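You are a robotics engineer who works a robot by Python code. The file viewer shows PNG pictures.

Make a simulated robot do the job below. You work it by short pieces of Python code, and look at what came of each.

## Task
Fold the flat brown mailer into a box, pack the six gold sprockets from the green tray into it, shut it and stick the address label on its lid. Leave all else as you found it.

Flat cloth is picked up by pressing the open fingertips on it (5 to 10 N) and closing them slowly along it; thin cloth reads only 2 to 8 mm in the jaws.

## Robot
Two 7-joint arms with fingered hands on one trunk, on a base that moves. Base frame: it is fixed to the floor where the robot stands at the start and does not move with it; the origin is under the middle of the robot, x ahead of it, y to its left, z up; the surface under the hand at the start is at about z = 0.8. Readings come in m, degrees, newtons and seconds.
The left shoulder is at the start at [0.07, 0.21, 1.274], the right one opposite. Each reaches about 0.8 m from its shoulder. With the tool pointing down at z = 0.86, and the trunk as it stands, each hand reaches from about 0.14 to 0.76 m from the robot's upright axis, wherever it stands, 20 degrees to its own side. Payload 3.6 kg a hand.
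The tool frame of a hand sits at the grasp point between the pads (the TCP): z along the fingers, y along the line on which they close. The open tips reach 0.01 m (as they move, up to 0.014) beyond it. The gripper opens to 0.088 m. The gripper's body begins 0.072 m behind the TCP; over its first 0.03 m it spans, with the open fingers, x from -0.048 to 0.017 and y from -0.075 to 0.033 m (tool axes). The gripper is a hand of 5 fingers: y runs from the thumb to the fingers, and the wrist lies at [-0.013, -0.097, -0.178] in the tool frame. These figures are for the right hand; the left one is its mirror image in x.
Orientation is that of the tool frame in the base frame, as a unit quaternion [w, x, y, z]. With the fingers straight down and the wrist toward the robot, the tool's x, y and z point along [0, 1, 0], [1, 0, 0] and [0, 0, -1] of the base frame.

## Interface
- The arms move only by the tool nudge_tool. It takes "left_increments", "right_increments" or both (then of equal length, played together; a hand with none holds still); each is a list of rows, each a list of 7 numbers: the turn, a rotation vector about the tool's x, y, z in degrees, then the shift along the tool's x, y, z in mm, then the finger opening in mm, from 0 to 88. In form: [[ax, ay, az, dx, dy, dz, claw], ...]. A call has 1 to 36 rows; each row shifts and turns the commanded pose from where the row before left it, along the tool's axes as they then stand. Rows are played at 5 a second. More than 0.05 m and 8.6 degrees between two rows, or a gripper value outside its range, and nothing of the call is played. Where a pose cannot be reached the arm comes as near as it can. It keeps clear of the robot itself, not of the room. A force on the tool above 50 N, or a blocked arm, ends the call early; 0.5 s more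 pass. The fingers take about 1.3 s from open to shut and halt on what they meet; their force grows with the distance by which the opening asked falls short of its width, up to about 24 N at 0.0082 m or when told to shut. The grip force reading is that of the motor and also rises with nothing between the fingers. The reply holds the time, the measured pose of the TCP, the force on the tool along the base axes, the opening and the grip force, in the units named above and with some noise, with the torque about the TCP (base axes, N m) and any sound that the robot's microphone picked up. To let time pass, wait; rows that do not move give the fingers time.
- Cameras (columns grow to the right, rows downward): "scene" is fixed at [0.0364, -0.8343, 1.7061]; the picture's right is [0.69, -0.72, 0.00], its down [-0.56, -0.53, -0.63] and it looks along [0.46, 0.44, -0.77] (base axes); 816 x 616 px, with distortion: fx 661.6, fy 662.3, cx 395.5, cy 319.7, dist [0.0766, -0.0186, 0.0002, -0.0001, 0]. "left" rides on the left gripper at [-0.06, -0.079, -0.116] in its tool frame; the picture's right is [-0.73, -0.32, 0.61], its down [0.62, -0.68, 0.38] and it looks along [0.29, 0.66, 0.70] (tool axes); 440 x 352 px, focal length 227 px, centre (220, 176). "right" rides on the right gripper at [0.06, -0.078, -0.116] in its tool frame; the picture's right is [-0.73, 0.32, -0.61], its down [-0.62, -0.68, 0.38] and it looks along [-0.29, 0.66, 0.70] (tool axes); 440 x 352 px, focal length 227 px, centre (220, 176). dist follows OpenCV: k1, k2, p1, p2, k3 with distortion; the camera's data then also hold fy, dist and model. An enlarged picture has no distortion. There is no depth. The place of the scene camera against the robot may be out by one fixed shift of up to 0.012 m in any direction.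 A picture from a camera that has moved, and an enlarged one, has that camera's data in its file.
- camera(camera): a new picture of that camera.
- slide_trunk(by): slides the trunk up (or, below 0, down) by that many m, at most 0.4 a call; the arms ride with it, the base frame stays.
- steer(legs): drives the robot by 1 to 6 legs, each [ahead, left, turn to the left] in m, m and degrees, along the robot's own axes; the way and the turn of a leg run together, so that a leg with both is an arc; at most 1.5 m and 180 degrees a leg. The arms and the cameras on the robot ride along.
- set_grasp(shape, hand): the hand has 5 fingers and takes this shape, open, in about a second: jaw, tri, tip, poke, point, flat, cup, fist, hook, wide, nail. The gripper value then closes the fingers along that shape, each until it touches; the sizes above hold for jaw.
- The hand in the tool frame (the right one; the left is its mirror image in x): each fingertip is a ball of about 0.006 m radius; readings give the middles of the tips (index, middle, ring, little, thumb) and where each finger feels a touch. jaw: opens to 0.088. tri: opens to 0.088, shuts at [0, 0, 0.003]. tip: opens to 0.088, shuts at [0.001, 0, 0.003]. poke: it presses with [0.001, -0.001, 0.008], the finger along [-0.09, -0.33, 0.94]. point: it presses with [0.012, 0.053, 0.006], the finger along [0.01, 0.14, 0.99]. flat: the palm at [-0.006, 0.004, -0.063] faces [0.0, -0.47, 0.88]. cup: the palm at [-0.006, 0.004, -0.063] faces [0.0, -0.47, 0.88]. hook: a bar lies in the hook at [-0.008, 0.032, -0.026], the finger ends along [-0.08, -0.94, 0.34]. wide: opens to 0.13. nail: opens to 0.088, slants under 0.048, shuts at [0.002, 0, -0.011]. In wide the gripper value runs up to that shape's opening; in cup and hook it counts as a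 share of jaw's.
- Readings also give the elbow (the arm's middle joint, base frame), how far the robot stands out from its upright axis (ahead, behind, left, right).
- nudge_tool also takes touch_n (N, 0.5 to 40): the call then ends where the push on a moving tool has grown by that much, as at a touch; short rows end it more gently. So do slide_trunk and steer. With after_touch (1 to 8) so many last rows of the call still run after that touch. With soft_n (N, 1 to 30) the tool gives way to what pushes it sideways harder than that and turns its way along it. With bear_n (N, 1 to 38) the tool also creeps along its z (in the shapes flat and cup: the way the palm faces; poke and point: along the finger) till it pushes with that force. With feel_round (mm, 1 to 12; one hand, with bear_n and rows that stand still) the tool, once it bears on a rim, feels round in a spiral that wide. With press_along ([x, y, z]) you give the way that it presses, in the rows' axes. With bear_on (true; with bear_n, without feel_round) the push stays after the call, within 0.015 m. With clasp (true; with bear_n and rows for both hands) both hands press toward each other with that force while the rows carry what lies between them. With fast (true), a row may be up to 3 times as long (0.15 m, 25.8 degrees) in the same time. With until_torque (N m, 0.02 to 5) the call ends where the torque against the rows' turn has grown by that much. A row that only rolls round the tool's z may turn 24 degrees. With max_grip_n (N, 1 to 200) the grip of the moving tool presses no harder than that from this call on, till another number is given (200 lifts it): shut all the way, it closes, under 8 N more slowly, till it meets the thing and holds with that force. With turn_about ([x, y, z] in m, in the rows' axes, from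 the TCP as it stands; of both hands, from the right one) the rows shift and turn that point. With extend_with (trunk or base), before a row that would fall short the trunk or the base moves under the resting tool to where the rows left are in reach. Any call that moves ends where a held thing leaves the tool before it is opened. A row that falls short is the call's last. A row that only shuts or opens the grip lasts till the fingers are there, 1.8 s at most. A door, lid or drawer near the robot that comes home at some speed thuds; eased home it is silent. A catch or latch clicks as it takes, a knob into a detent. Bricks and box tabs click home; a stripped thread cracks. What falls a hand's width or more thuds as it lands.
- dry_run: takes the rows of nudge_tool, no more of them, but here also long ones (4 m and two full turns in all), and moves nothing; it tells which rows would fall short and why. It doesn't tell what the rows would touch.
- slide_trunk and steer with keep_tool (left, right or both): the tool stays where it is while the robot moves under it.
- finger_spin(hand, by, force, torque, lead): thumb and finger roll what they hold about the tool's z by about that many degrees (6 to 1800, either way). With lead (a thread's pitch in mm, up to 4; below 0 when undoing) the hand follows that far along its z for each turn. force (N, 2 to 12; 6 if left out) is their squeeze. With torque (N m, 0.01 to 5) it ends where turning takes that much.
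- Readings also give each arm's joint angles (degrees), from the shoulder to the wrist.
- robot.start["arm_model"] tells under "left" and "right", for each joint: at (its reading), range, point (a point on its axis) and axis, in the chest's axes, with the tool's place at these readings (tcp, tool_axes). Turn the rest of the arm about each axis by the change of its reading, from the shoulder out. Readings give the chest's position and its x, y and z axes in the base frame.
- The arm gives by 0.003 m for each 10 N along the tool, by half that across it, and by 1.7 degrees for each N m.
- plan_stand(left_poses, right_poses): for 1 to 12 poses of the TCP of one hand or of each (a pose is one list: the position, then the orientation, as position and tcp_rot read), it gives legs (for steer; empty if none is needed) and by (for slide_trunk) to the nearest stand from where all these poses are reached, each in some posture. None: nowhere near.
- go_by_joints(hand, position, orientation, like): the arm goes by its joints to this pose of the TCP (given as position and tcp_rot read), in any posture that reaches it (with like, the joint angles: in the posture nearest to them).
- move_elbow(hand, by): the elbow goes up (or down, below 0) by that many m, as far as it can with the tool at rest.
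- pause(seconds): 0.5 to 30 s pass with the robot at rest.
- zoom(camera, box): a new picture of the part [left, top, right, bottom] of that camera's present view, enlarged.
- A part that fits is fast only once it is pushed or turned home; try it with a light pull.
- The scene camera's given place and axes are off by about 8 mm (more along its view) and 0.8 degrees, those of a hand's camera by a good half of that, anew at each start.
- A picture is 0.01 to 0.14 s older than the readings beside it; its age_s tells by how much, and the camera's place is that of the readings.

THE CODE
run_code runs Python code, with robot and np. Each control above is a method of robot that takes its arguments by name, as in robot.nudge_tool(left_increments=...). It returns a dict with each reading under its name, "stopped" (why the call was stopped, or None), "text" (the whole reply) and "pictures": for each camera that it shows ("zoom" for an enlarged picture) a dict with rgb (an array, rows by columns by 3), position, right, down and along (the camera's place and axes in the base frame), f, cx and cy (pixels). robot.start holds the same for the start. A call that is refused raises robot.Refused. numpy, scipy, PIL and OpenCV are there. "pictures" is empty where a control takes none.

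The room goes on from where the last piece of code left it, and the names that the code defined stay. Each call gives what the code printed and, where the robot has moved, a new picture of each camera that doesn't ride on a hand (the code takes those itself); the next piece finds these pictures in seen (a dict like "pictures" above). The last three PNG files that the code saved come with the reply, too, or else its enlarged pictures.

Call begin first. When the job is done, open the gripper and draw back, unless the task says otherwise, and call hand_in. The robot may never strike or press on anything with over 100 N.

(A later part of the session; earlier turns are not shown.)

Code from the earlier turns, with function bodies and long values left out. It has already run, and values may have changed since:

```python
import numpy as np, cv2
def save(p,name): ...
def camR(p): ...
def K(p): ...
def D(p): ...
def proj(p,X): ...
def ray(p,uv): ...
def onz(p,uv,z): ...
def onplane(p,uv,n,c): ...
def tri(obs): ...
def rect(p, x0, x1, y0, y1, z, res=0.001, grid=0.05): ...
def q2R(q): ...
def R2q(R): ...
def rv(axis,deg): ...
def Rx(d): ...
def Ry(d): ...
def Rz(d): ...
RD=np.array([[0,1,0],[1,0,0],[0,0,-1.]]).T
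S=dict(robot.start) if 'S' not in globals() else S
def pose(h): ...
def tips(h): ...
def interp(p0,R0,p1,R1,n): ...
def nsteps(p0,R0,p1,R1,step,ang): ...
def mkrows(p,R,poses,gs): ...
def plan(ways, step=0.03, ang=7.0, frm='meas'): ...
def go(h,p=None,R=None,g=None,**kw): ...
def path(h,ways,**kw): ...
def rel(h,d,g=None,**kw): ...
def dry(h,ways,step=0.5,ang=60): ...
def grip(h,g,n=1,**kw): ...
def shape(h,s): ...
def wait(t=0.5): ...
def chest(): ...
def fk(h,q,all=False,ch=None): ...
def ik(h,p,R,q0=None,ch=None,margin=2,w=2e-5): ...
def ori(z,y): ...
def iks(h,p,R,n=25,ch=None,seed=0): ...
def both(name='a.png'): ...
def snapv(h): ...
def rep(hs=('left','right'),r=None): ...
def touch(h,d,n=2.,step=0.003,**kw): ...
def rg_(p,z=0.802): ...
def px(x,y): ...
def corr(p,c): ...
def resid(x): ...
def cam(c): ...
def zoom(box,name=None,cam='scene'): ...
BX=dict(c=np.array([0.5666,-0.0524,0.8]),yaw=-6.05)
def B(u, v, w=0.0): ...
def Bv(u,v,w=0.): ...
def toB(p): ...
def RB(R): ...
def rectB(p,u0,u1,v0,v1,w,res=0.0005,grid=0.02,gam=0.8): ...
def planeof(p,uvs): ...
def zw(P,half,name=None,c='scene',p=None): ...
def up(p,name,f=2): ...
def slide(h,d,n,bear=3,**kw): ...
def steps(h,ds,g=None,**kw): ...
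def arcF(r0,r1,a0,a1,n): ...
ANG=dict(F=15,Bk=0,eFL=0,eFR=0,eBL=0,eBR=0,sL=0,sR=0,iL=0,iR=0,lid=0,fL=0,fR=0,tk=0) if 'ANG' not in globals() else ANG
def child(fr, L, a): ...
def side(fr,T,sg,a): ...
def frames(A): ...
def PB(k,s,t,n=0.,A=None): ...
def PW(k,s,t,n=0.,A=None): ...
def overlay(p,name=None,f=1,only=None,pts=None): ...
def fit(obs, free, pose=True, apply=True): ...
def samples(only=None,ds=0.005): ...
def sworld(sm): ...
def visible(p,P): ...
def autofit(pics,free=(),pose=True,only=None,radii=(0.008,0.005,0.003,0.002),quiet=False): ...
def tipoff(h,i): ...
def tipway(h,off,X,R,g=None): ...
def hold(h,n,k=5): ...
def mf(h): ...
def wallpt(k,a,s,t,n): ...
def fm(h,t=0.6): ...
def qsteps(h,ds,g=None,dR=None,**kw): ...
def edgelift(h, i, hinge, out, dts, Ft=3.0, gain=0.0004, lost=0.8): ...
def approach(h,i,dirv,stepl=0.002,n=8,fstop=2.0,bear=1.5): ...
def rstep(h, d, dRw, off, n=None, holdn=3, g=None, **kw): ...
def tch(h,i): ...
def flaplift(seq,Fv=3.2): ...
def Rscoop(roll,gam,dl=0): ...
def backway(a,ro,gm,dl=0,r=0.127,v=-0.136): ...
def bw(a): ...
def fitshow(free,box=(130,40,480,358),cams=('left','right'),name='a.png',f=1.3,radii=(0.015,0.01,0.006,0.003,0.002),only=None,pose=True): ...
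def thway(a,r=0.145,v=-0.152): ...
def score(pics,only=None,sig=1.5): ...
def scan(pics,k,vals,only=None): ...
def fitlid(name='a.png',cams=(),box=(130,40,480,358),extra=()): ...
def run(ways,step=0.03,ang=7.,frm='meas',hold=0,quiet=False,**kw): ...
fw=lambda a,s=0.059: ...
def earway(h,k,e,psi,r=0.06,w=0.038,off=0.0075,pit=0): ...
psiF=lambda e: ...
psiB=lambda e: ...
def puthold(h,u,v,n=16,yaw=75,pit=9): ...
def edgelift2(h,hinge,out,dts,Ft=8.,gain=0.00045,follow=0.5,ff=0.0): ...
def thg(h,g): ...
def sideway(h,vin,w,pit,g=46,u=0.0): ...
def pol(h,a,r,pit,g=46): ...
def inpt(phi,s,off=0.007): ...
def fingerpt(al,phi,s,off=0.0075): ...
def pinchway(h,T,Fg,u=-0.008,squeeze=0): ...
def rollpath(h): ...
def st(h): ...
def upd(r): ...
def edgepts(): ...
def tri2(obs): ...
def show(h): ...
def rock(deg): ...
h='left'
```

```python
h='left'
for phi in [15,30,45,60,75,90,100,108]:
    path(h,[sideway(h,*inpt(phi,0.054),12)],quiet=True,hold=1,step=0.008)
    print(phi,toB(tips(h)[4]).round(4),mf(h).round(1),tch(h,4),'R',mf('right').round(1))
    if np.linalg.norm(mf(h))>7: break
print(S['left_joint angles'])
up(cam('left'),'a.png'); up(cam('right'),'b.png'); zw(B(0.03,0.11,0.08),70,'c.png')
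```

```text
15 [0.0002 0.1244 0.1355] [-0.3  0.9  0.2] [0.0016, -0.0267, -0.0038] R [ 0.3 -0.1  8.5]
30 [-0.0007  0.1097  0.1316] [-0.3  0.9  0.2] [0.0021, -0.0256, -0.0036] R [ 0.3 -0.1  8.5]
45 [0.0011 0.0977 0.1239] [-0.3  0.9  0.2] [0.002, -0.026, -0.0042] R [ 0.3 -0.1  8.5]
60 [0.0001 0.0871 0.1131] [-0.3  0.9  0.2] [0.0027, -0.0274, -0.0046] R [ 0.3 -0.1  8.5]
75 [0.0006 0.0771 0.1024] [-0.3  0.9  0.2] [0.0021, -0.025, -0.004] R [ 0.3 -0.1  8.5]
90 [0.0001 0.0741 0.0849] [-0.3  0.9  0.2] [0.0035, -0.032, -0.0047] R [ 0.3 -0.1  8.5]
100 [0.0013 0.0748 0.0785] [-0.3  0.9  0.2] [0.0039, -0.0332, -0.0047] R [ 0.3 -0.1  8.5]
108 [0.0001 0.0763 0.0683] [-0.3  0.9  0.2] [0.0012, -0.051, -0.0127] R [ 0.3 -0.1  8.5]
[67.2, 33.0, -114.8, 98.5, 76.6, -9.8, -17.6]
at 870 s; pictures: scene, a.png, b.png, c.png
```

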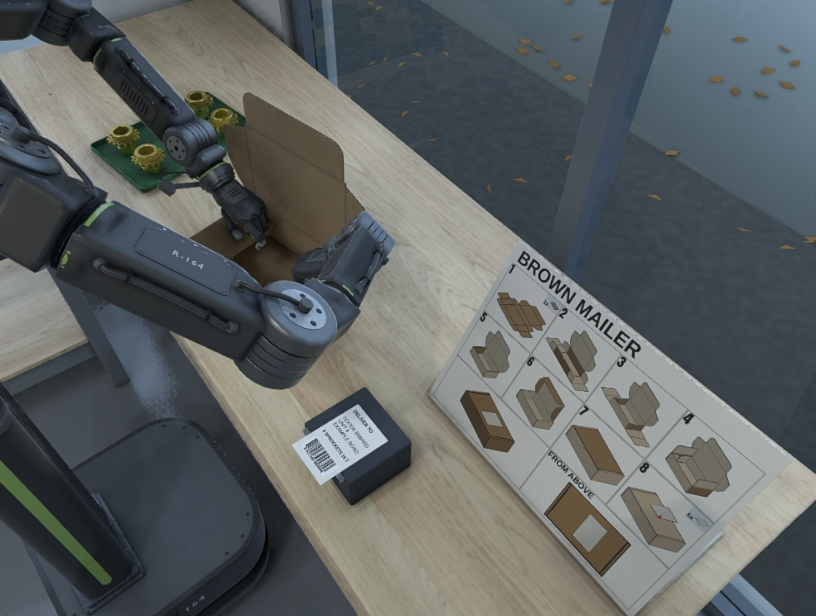

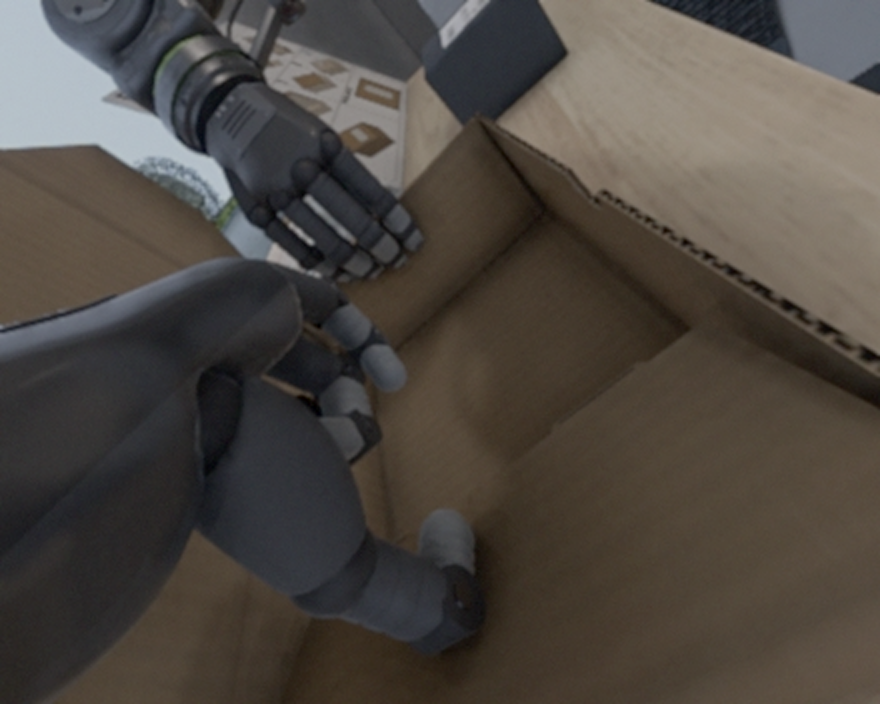

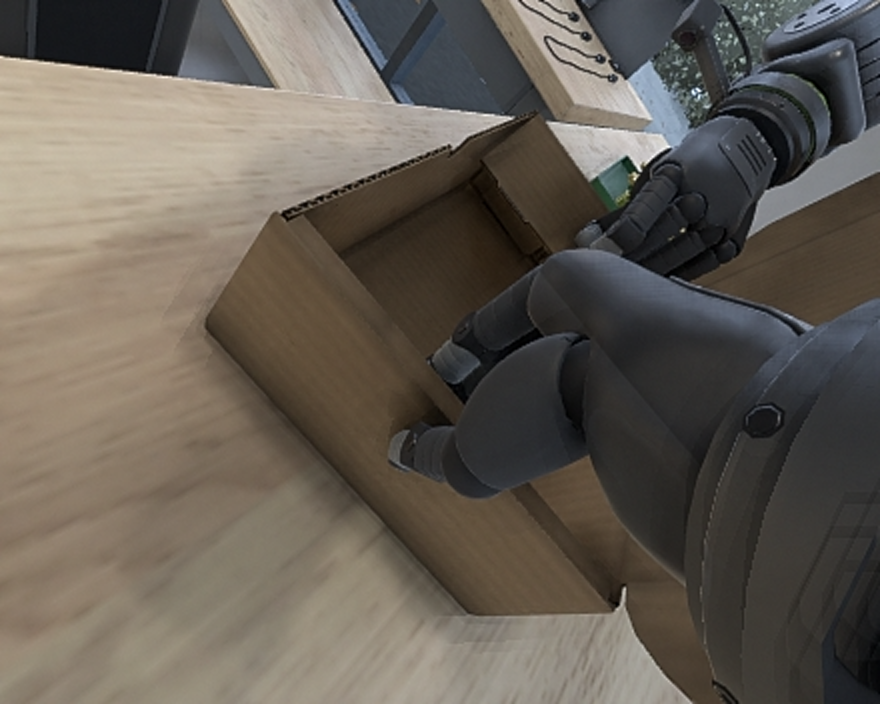

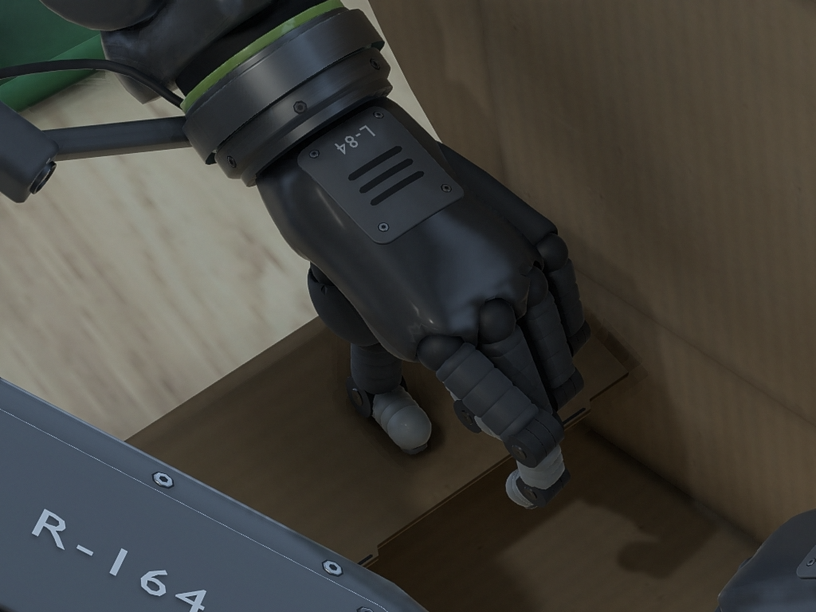

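```python
def mf(h):
    k=h+'_mean force'
    return np.array(S[k] if k in S['text'] else S[h+'_force'])@Rz(BX['yaw'])
h='left'
path(h,[sideway(h,*inpt(phi,0.054),12) for phi in (90,70,50,30,15)]+[sideway(h,-0.02,0.16,12)],quiet=True,step=0.012,hold=2); show(h)
p,R=pose(h)
path(h,[(p+Bv(0,0.04,0.02),R)],quiet=True)
shape(h,'jaw'); show(h); print(S['left_joint angles'])
z=zoom((140,50,490,368)); pl=cam('left'); pr=cam('right'); P=[z,pl,pr]
ANG['sL']=66; ANG['iL']=64
for _ in range(2):
    scan(P,'sL',np.arange(45,92,2),only=['sL']); scan(P,'iL',np.arange(30,100,2),only=['iL'])
print(ANG['sL'],ANG['iL'])
autofit(P,['sL','iL'],only=['base','F','Bk','lid','tk','sR','sL','iL'],radii=(0.005,0.003,0.002))
overlay(z,'a.png',1.3); overlay(pl,'b.png',2); overlay(pr,'c.png',2)
```

```text
l tcp [-0.0009  0.1212  0.1554] F [0.1 0.  0.2] op 0.046 gf 0.1 
   tips [[-0.002, 0.0951, 0.1714], [0.0066, 0.133, 0.1933], [0.0201, 0.1374, 0.2007], [-0.002, 0.153, 0.1594]] 
   touch None []
l tcp [-0.001   0.1602  0.173 ] F [-0.2 -0.4  0.7] op 0.0799 gf 0.0 
   tips [[-0.0059, 0.1121, 0.1814], [0.008, 0.1172, 0.1782], [0.0224, 0.1175, 0.1806], [-0.0024, 0.2079, 0.1603]] 
   touch None []
[76.9, 61.7, -109.5, 120.1, 103.7, -23.2, -45.4]
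65.0 68.0
fit n 730 med 1.03 moved [-1.9  0.4] 1.18 c [ 0.5031 -0.101   0.8   ] yaw 2.22 {'sL': 63.8, 'iL': 69.8}
at 875 s; pictures: scene, a.png, b.png, c.png
```

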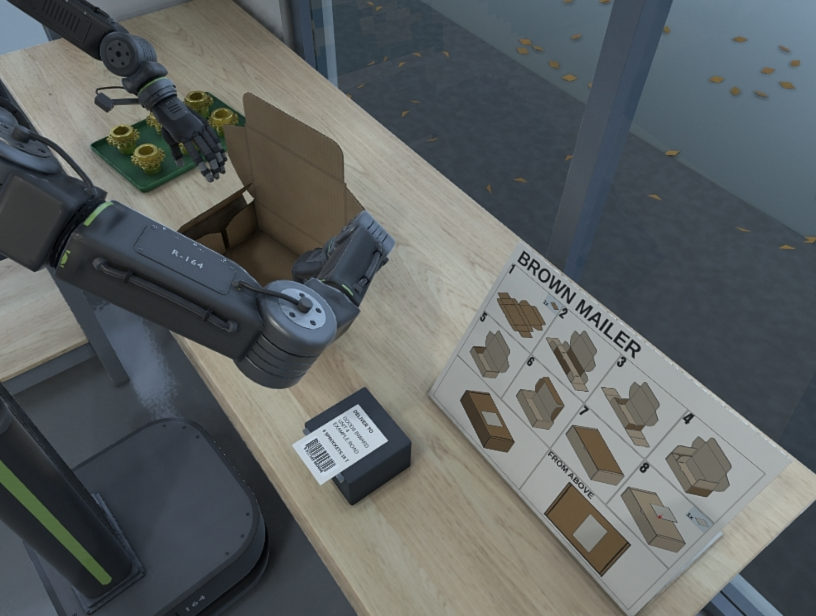

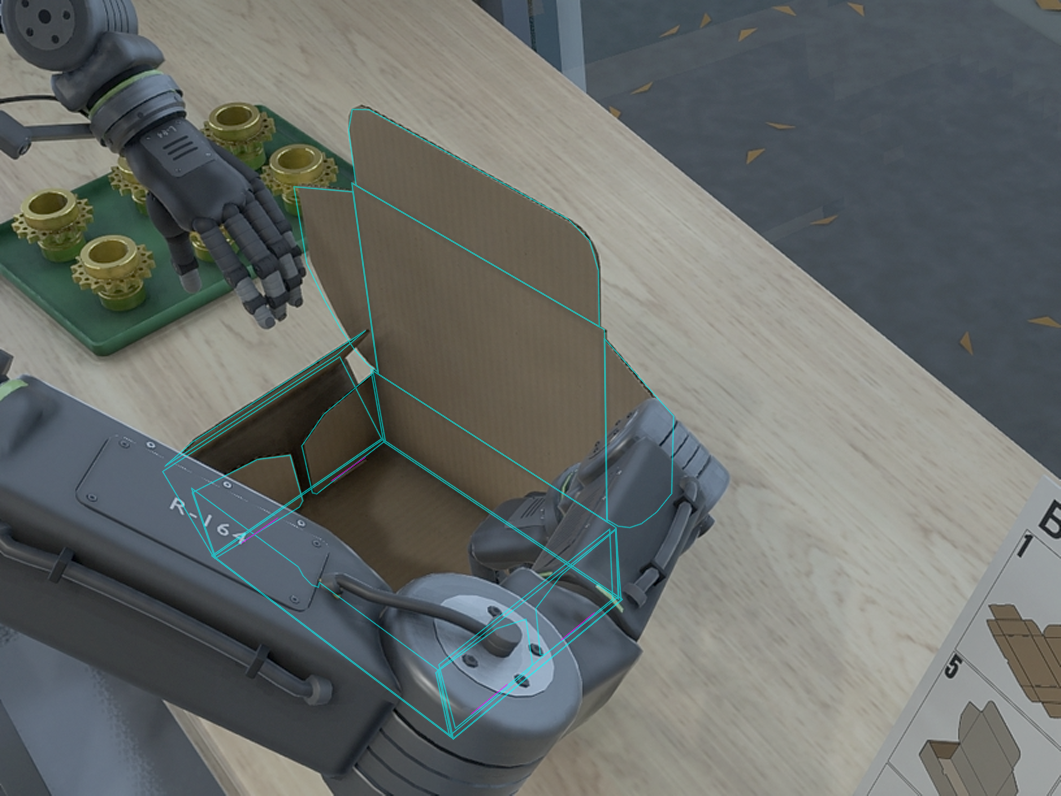

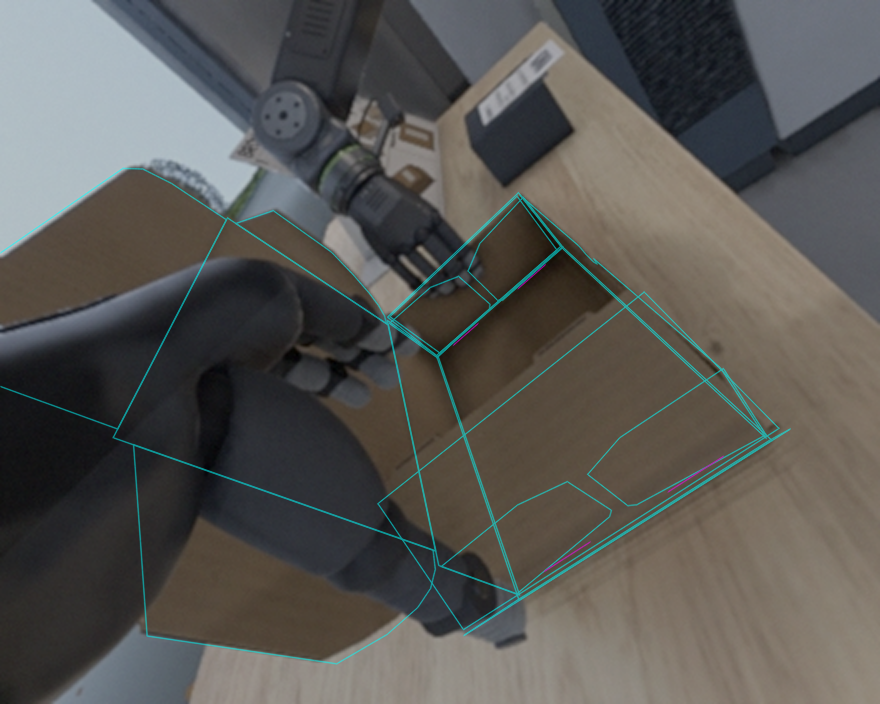

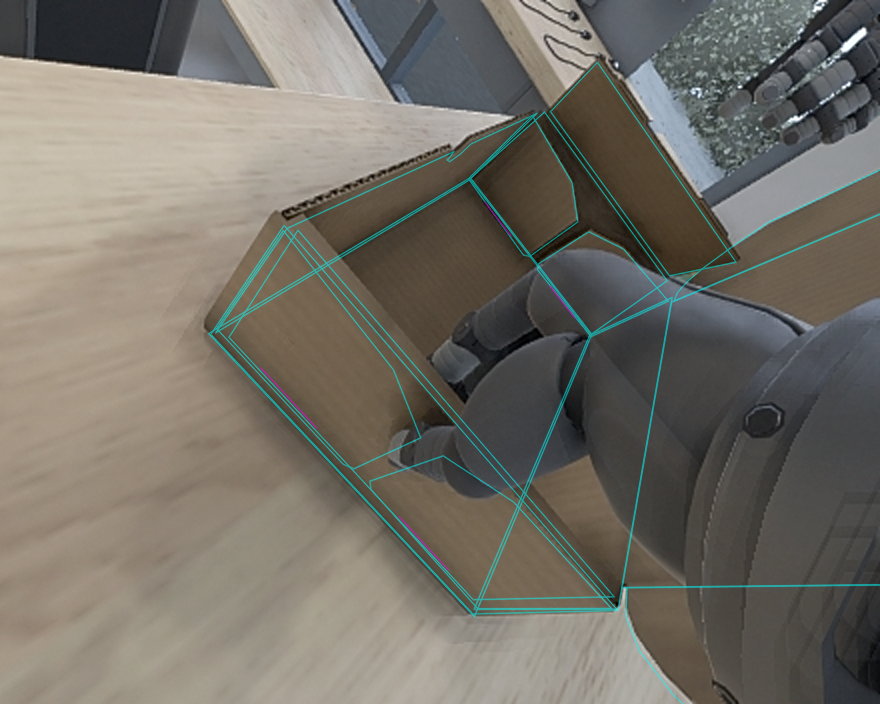

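```python
h='left'
W=rollpath(h)
r=dry(h,[W[0],W[4],W[9],W[11],pinchway(h,(-0.0075,0.019),(0.016,0.019))])
for w in W: print(toB(w[0]).round(3),round(w[2],1))
p0,R0,g0=W[0]
path(h,[(p0+Bv(0,0.02,0.035),R0,g0),W[0]],quiet=True,hold=2); show(h)
up(cam('left'),'a.png'); zw(B(0.03,0.15,0.08),70,'c.png')
```

```text
every row is in reach
left fingertips at the last pose, as now bent (base frame): [[0.487, -0.023, 0.82], [0.501, -0.019, 0.818], [0.515, -0.018, 0.821], [0.528, -0.015, 0.836], [0.489, 0.077, 0.821]]
[-0.008  0.205  0.095] 60.0
[-0.008  0.174  0.101] 60.0
[-0.008  0.155  0.1  ] 60.0
[-0.008  0.138  0.095] 60.0
[-0.008  0.122  0.087] 60.0
[-0.008  0.108  0.077] 58.7
[-0.008  0.107  0.071] 57.3
[-0.008  0.107  0.065] 54.2
[-0.008  0.109  0.058] 50.4
[-0.008  0.111  0.052] 45.5
[-0.008  0.113  0.047] 39.8
[-0.008  0.116  0.042] 33.3
[-0.008  0.12   0.038] 26.1
[-0.008  0.123  0.034] 19.4
[-0.008  0.126  0.032] 13.9
l tcp [-0.0078  0.2077  0.0977] F [ 0.7 -0.  -0.3] op 0.0627 gf 0.0 
   tips [[-0.0134, 0.1765, 0.1166], [0.0011, 0.1776, 0.1185], [0.0154, 0.1782, 0.1206], [-0.007, 0.233, 0.0734]] 
   touch None []
at 877 s; pictures: scene, a.png, c.png
```

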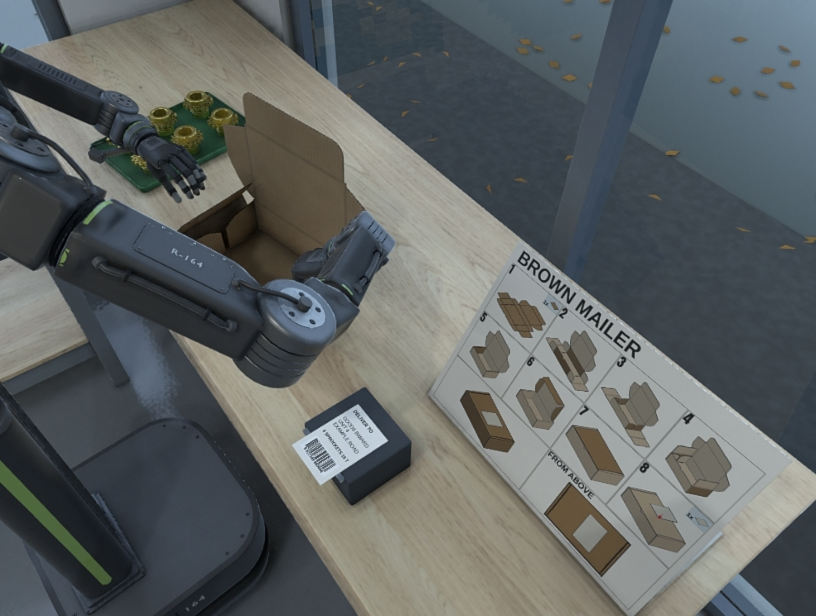

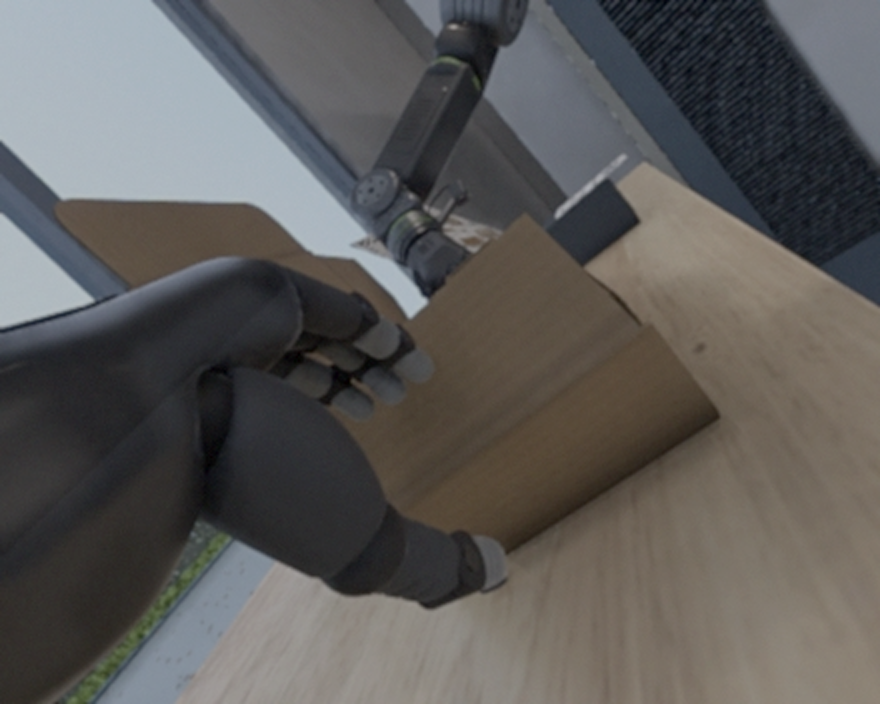

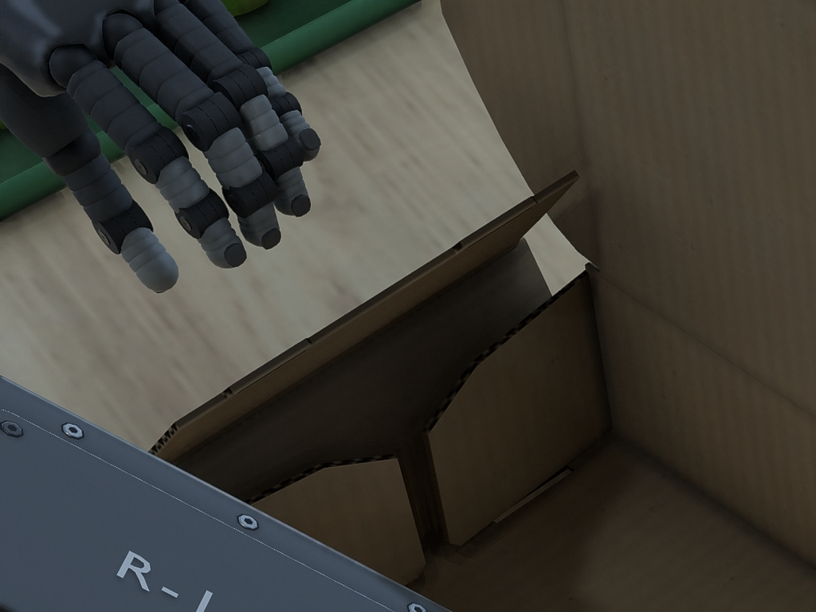

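```python
h='left'
for i in range(1,10):
    path(h,[W[i]],quiet=True,hold=2,step=0.008)
    T=toB(tips(h)); print(i,T[[1,4]].round(4).tolist(),mf(h).round(1),S[h+'_opening'],S[h+'_gripper_force'],'R',mf('right').round(1))
    if np.linalg.norm(mf(h))>8: break
show(h)
up(cam('left'),'a.png'); up(cam('right'),'b.png'); zw(B(0.03,0.11,0.05),70,'c.png')
```

```text
1 [[0.002, 0.1414, 0.1212], [-0.0062, 0.1968, 0.0761]] [ 0.2 -0.  -0.4] 0.0627 0.0 R [ 0.8 -1.1  7.1]
2 [[0.0021, 0.1258, 0.1213], [-0.0063, 0.1828, 0.0784]] [-0.  -0.1 -0.2] 0.0627 0.0 R [ 1.1 -1.7  7.2]
3 [[-0.0003, 0.1063, 0.1115], [-0.0083, 0.1654, 0.0715]] [0.1 0.2 0.6] 0.0627 0.1 R [ 1.1 -1.5  7.4]
4 [[0.0016, 0.0884, 0.1023], [-0.0077, 0.1498, 0.0668]] [-0.3  0.1  0.3] 0.0626 0.0 R [ 0.7 -1.2  7.2]
5 [[0.0009, 0.0736, 0.0916], [-0.0072, 0.1401, 0.0599]] [0.  0.1 0.9] 0.0588 0.0 R [ 0.7 -0.9  6.9]
6 [[0.0005, 0.0725, 0.0775], [-0.0082, 0.1407, 0.056]] [-0.8 -0.5  0.8] 0.0575 0.2 R [ 0.7 -0.8  7.1]
7 [[-0.0003, 0.0738, 0.071], [-0.009, 0.1408, 0.055]] [-0.2  0.6  0.9] 0.055 0.0 R [ 0.5 -1.   6.9]
8 [[0.0006, 0.0759, 0.0595], [-0.0068, 0.1396, 0.048]] [-1.1 -0.4  2.1] 0.0509 0.1 R [ 0.8 -0.6  7.1]
9 [[0.002, 0.084, 0.0548], [-0.0072, 0.1366, 0.0467]] [-0.6  0.8  2.4] 0.0414 0.7 R [ 0.7 -1.1  6.8]
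l tcp [-0.0074  0.1109  0.0531] F [-0.6  0.8  2.4] op 0.0414 gf 0.7 
   tips [[-0.0122, 0.0826, 0.0527], [0.002, 0.084, 0.0548], [0.0164, 0.0866, 0.0572], [-0.0072, 0.1366, 0.0467]] 
   touch [[-0.0118, 0.0864, 0.05], [0.0041, 0.0839, 0.0481], None, None, [-0.0079, 0.1321, 0.0472]] []
at 890 s; pictures: scene, a.png, b.png, c.png
```

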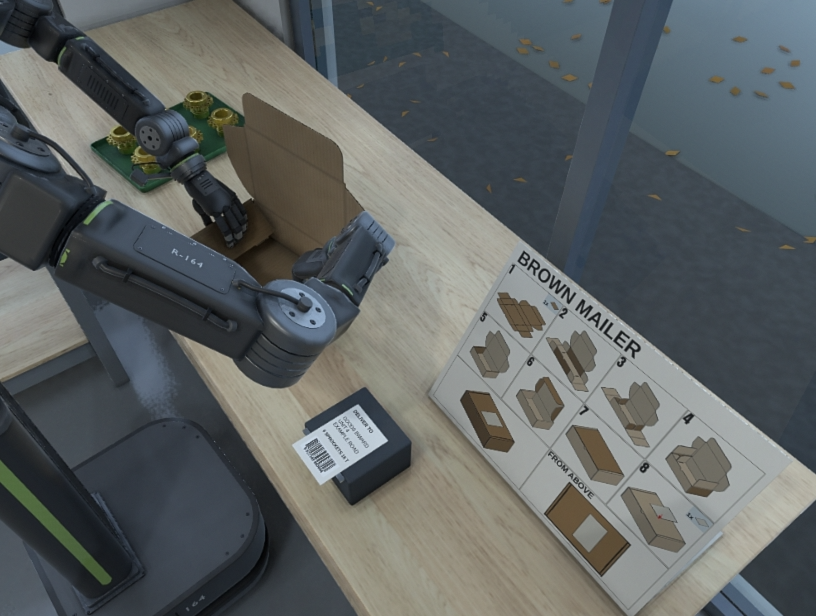

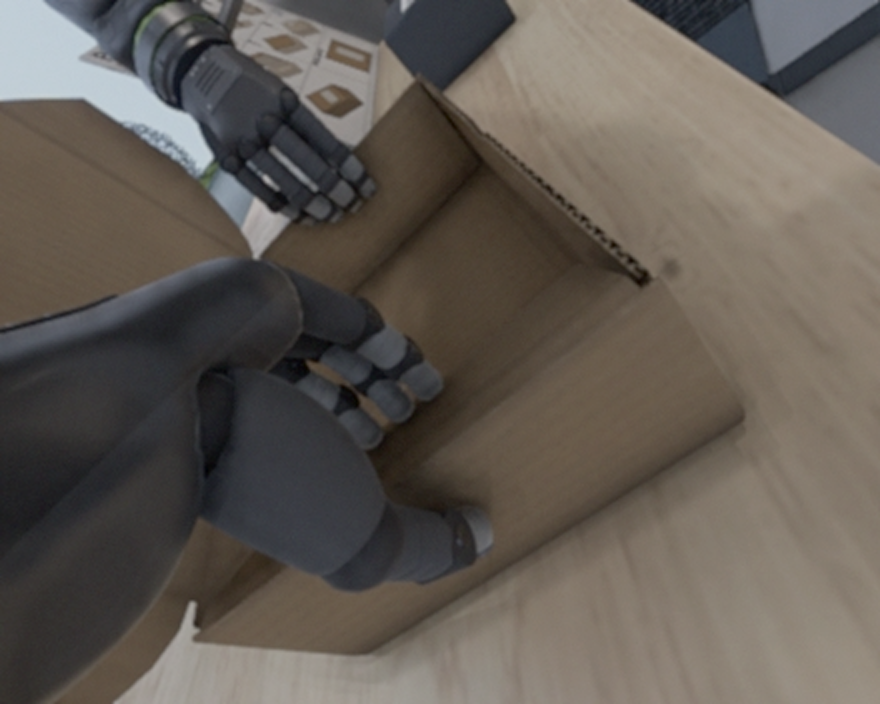

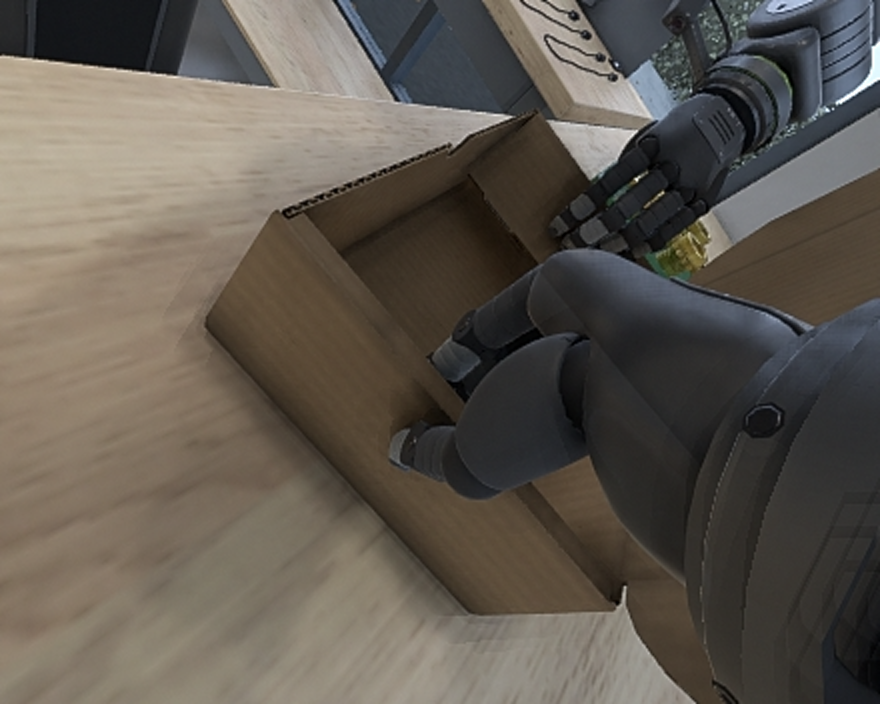

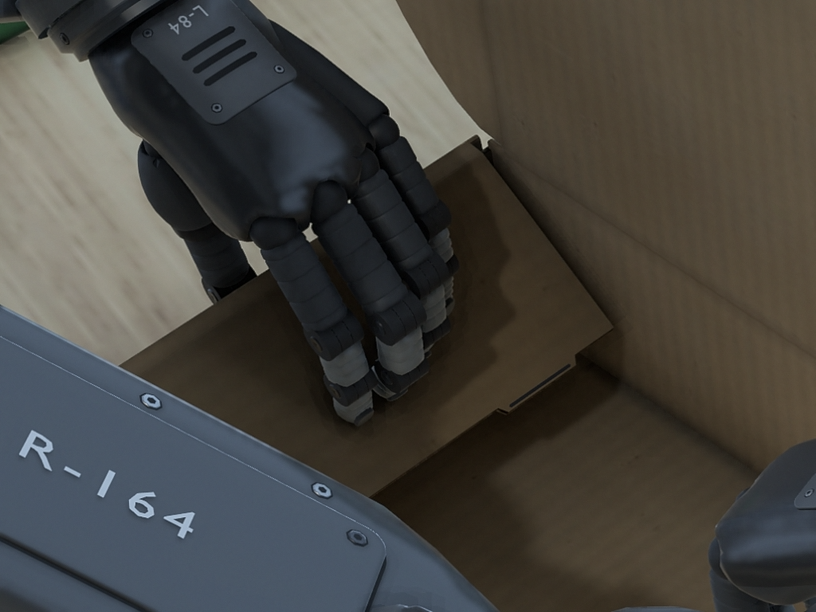

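```python
h='left'
seq=[W[10],pinchway(h,(-0.0075,0.036),(0.041,0.038)),pinchway(h,(-0.008,0.028),(0.040,0.028)),pinchway(h,(-0.008,0.019),(0.040,0.018))]
seq+=[pinchway(h,(-0.007,0.019),(vin,0.018)) for vin in (0.034,0.029,0.024,0.019)]
for i,w in enumerate(seq):
    path(h,[w],quiet=True,hold=3,step=0.008)
    T=toB(tips(h)); print(i,T[[1,4]].round(4).tolist(),mf(h).round(1),S[h+'_opening'],S[h+'_gripper_force'],'R',mf('right').round(1))
    if np.linalg.norm(mf(h))>10: break
show(h)
up(zw(B(0,0.125,0.02),70,c='right'),'b.png'); zw(B(0.03,0.11,0.03),60,'c.png')
```

```text
0 [[0.0001, 0.0863, 0.0468], [-0.0081, 0.1364, 0.042]] [0.8 0.5 3.3] 0.0384 0.2 R [ 0.8 -1.1  7.2]
1 [[0.0007, 0.0919, 0.0374], [-0.0069, 0.1405, 0.0359]] [-0.2 -1.2  2.8] 0.0369 0.0 R [ 1.  -0.4  7.1]
2 [[0.0023, 0.0926, 0.027], [-0.0071, 0.1414, 0.0275]] [-0.1 -1.3  2.1] 0.0357 0.1 R [ 0.7 -0.6  7. ]
3 [[-0.001, 0.0904, 0.0163], [-0.01, 0.1393, 0.0177]] [ 0.2 -1.4  1.6] 0.0363 0.1 R [ 1. -1.  7.]
4 [[0.0042, 0.0981, 0.0178], [-0.0058, 0.1384, 0.0193]] [-0.7 -1.1  0.2] 0.0279 0.9 R [ 0.6 -0.1  6.8]
5 [[0.0046, 0.1, 0.0169], [-0.0059, 0.1378, 0.0183]] [ 0.7 -2.9  2.2] 0.0263 6.2 R [0.6 0.5 7.2]
6 [[-0.0005, 0.1057, 0.017], [-0.0095, 0.1382, 0.019]] [ 0.8 -4.4  2.4] 0.0225 11.8 R [0.3 2.2 6.6]
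7 [[0.0003, 0.1119, 0.0174], [-0.0104, 0.1374, 0.0195]] [-1.4 -4.2  1.5] 0.0183 12.3 R [1.2 2.  6.2]
l tcp [-0.0098  0.1265  0.0202] F [-1.4 -4.2  1.5] op 0.0183 gf 12.3 
   tips [[-0.0152, 0.1126, 0.0174], [0.0003, 0.1119, 0.0174], [0.0134, 0.1126, 0.0196], [-0.0104, 0.1374, 0.0195]] 
   touch [[-0.0151, 0.1152, 0.0166], [0.001, 0.116, 0.0164], [0.0125, 0.1157, 0.019], [0.0263, 0.1179, 0.0288], [-0.0113, 0.1332, 0.0196]] []
at 901 s; pictures: scene, b.png, c.png
```

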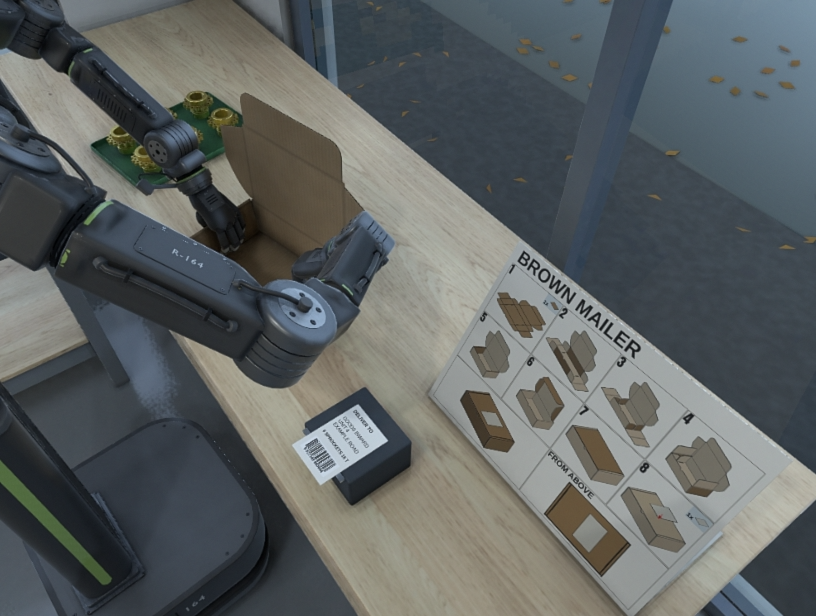

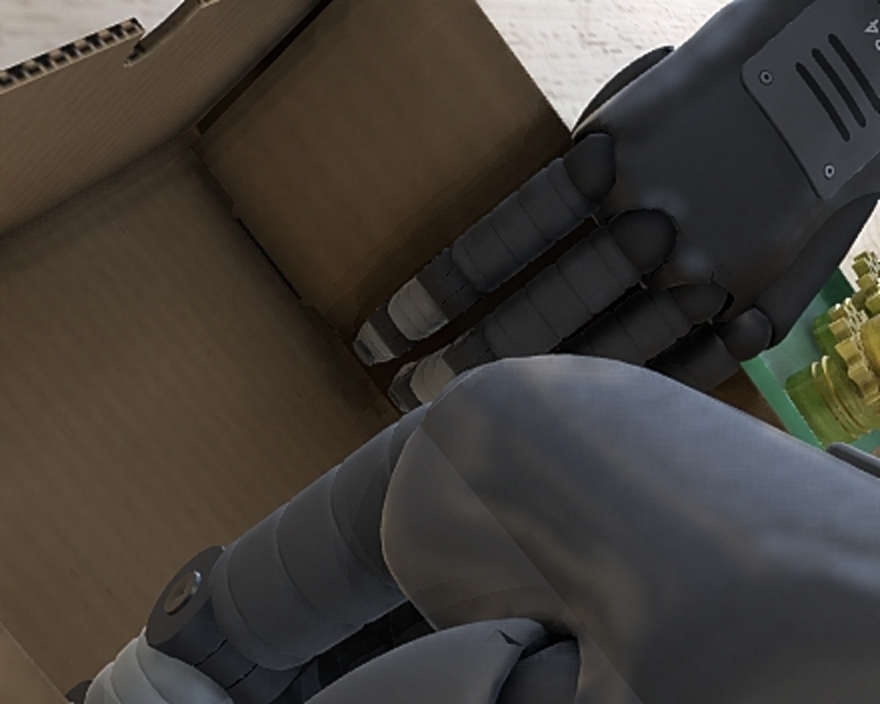

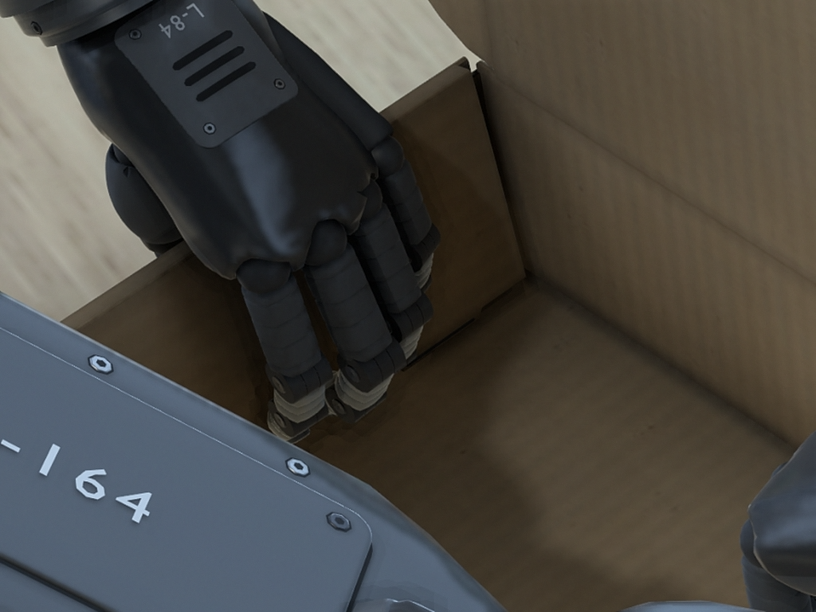

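```python
h='left'
for vin in [0.015,0.011,0.007,0.004]:
    path(h,[pinchway(h,(-0.0068,0.019),(max(vin,0.011),0.019),squeeze=max(0,(0.011-vin)*1000))],quiet=True,hold=3); show(h)
rstep(h,np.array([0,0,-0.003]),np.eye(3),np.zeros(3)); show(h)
for vin in [0.016,0.024]:
    path(h,[pinchway(h,(-0.009,0.019),(vin,0.019))],quiet=True,hold=3); show(h)
up(zw(B(0,0.125,0.02),70,c='right'),'b.png'); zw(B(0.03,0.11,0.03),60,'c.png')
```

```text
##  902.4 heard: click, click
L p [0.4898 0.0274 0.8206] F [-1.1, 0.0, -0.6] op 0.0127 gf 9.1 J [  57   42 -106  101   67  -24  -19]
   stop: None | left_mean force: [-0.88, 0.75, -0.22] ; left_touch: [[-0.0047, 0.0056, 0.0018], [0.0087, 0.0054, 0.002], [0.0229, 0.0066, 0.0011], [0.0358, 0.006, -0.0106], [0.0003, -0.0042, 0.0008]] ; right_mean force: [0.72, -0.4, 6.67] ; right_touch: [[0.0057, 0.0047, 0.0028], [-0.008, 0.0014, 0.0032], [-0.0218, -0.0005, -0.0031], -, [0.0003, -0.0058, 0.0028]] ; heard: click, click
l tcp [-0.0083  0.1288  0.0206] F [-0.9  0.8 -0.2] op 0.0127 gf 9.1 
   tips [[-0.0139, 0.119, 0.0193], [0.001, 0.1175, 0.0183], [0.0153, 0.1181, 0.0209], [-0.0082, 0.1363, 0.0201]] 
   touch [[-0.013, 0.1232, 0.0188], [0.0004, 0.1234, 0.0186], [0.0146, 0.1222, 0.0195], [0.0275, 0.1228, 0.0313], [-0.008, 0.133, 0.0198]] ['heard: click, click']
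l tcp [-0.008   0.1291  0.0205] F [-0.9 -1.9  0.3] op 0.0099 gf 11.2 
   tips [[-0.0138, 0.1198, 0.0183], [0.0006, 0.1187, 0.0169], [0.0148, 0.1188, 0.0207], [-0.0079, 0.1366, 0.02]] 
   touch [[-0.0138, 0.123, 0.0173], [0.0012, 0.1229, 0.018], [0.0148, 0.1224, 0.0205], [0.0283, 0.1227, 0.0297], [-0.0083, 0.1334, 0.0199]] []
l tcp [-0.0069  0.13    0.0219] F [-1.2 -4.2 -0.1] op 0.0075 gf 17.4 
   tips [[-0.0116, 0.1209, 0.0185], [0.0016, 0.1195, 0.0183], [0.0158, 0.1196, 0.0222], [-0.0062, 0.1373, 0.0208]] 
   touch [[-0.0119, 0.1243, 0.019], [0.0017, 0.1232, 0.0193], [0.016, 0.1245, 0.0216], [0.0288, 0.1238, 0.0318], [-0.0066, 0.1338, 0.0208]] []
l tcp [-0.0085  0.1286  0.0195] F [-0.6 -3.6 -0.3] op 0.0061 gf 24.2 
   tips [[-0.0109, 0.1211, 0.0166], [0.0004, 0.119, 0.0168], [0.0141, 0.1195, 0.019], [-0.0084, 0.1358, 0.0178]] 
   touch [[-0.0094, 0.1241, 0.0166], [-0.0006, 0.1224, 0.0164], [0.0146, 0.1236, 0.0193], [0.0273, 0.1228, 0.0291], [-0.0088, 0.133, 0.0177]] []
l tcp [-0.0085  0.1308  0.0195] F [-2.6 -1.7  5.3] op 0.006 gf 23.6 
   tips [[-0.0126, 0.1227, 0.0168], [-0.0007, 0.122, 0.0166], [0.0141, 0.1218, 0.0191], [-0.0089, 0.1388, 0.0177]] 
   touch [[-0.0125, 0.126, 0.0168], [-0.0009, 0.1252, 0.0166], [0.0145, 0.1256, 0.0193], [0.0274, 0.1254, 0.0294], [-0.0095, 0.1348, 0.0176]] []
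  ##  908.8 heard: click, click
L p [0.4904 0.027  0.8188] F [-0.5, 0.3, 1.0] op 0.0124 gf 0.1 J [  56   42 -106  100   67  -24  -19]
   stop: None | left_mean force: [-0.84, 0.16, 0.68] ; right_mean force: [0.02, 2.26, 6.78] ; right_touch: [[0.0062, 0.0051, 0.0036], [-0.0099, 0.0032, 0.0028], [-0.0218, 0.0003, -0.0018], -, [-0.0004, -0.0053, 0.0022]] ; heard: click, click
l tcp [-0.0077  0.1284  0.0188] F [-0.8  0.2  0.7] op 0.0124 gf 0.1 
   tips [[-0.0112, 0.1169, 0.0159], [0.0004, 0.1169, 0.0158], [0.016, 0.1161, 0.0182], [-0.0089, 0.1397, 0.0167]] 
   touch None ['heard: click, click']
l tcp [-0.0078  0.1246  0.0204] F [-0.4 -0.1  0. ] op 0.0222 gf 0.0 
   tips [[-0.0129, 0.1085, 0.0178], [0.0011, 0.1075, 0.0176], [0.016, 0.1073, 0.0207], [-0.0075, 0.1413, 0.0187]] 
   touch None []
at 910 s; pictures: scene, b.png, c.png
```

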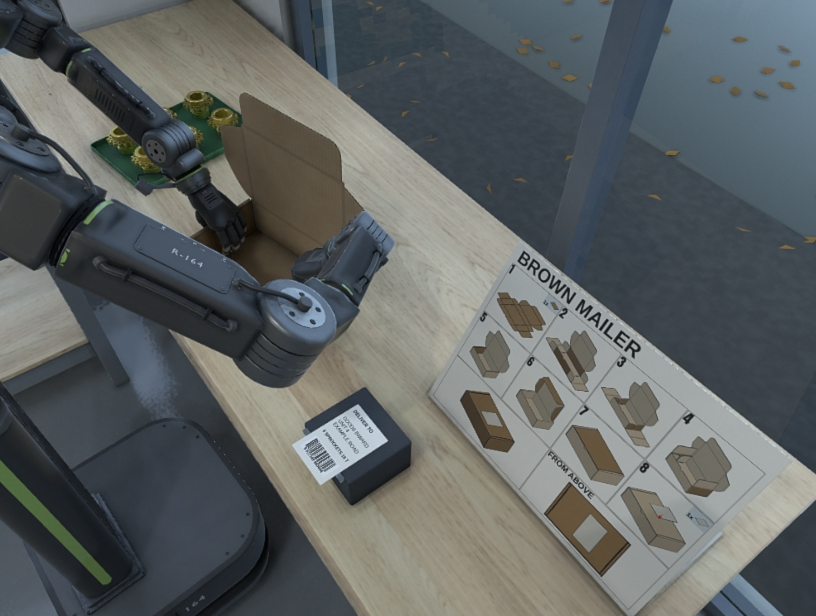

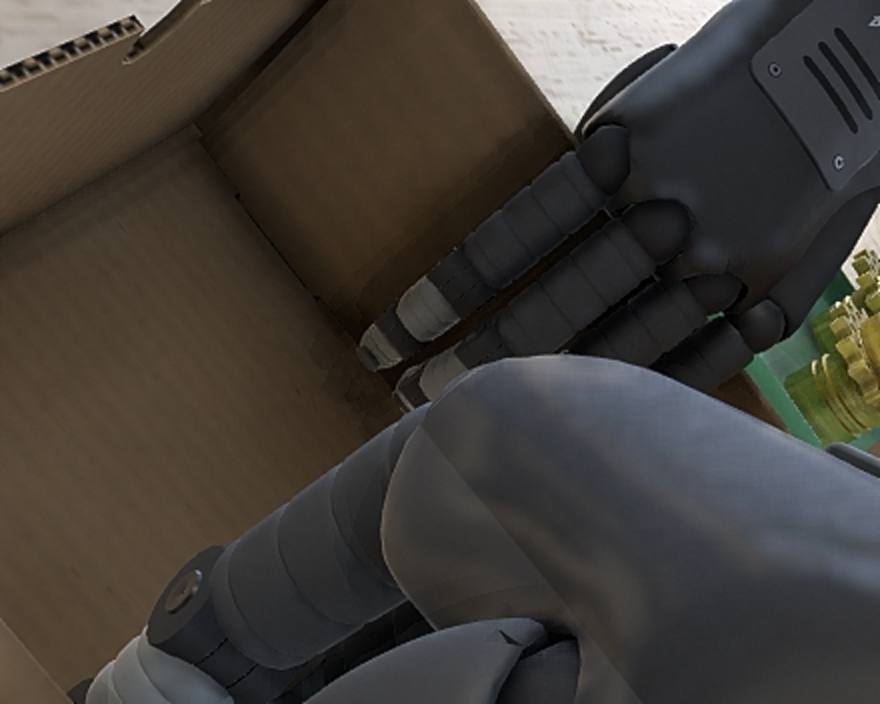

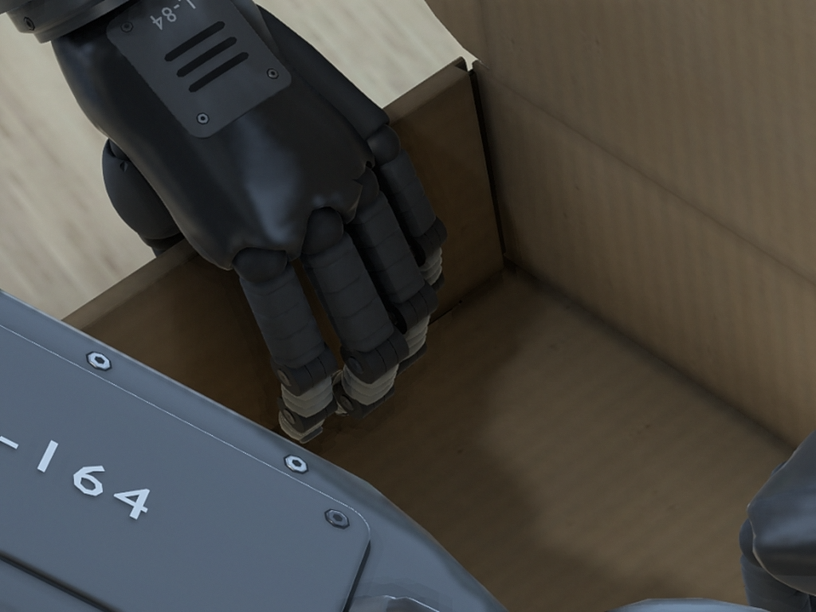

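```python
ANG['sL']=90; ANG['iL']=180; ANG['eFL']=90; ANG['eBL']=90
h='left'
p,R=pose(h)
path(h,[(B(-0.008,0.129,0.03),R,28),(B(-0.008,0.129,0.13),R,28)],quiet=True)
h='right'
p,R=pose(h)
rstep(h,np.array([0,0,0.003]),np.eye(3),np.zeros(3)); 
p,R=pose(h); go(h,p,R,28,quiet=True,hold=3); show(h)
path(h,[(p+np.array([0,0,0.06]),R,28)],quiet=True)
path(h,[(B(-0.05,-0.16,0.15),RB(Rz(70)@RD),28)],quiet=True,hold=1); rep(['left','right'])
P=fitshow(['lid','fL','fR','tk'],box=(140,50,490,368),only=['base','F','Bk','lid','tk','fL','fR','sR','sL'],radii=(0.008,0.005,0.003,0.002))
up(P[1],'b.png'); up(P[2],'c.png')
```

```text
r tcp [-0.0077 -0.1293  0.0562] F [ 0.2 -0.1  0.3] op 0.0275 gf 0.0 
   tips [[-0.0164, -0.1111, 0.0542], [-0.002, -0.1085, 0.0543], [0.0113, -0.105, 0.0561], [-0.0037, -0.1499, 0.0528]] 
   touch None []
L p [0.4888 0.0274 0.9298] F [0.3, 0.2, -0.1] op 0.0292 gf 0.1 J [  66   50 -101  118   68  -36  -10]
R p [ 0.4598 -0.2625  0.9515] F [0.5, 0.5, -0.3] op 0.0275 gf 0.1 J [ 39  72 -65 117  93 -47 -48]
fit n 871 med 1.15 moved [-6.4 -0.1] 2.01 c [ 0.4967 -0.1013  0.8   ] yaw 4.23 {'lid': -1.8, 'fL': -1.6, 'fR': 6.7, 'tk': -0.2}
at 917 s; pictures: scene, a.png, b.png, c.png
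```

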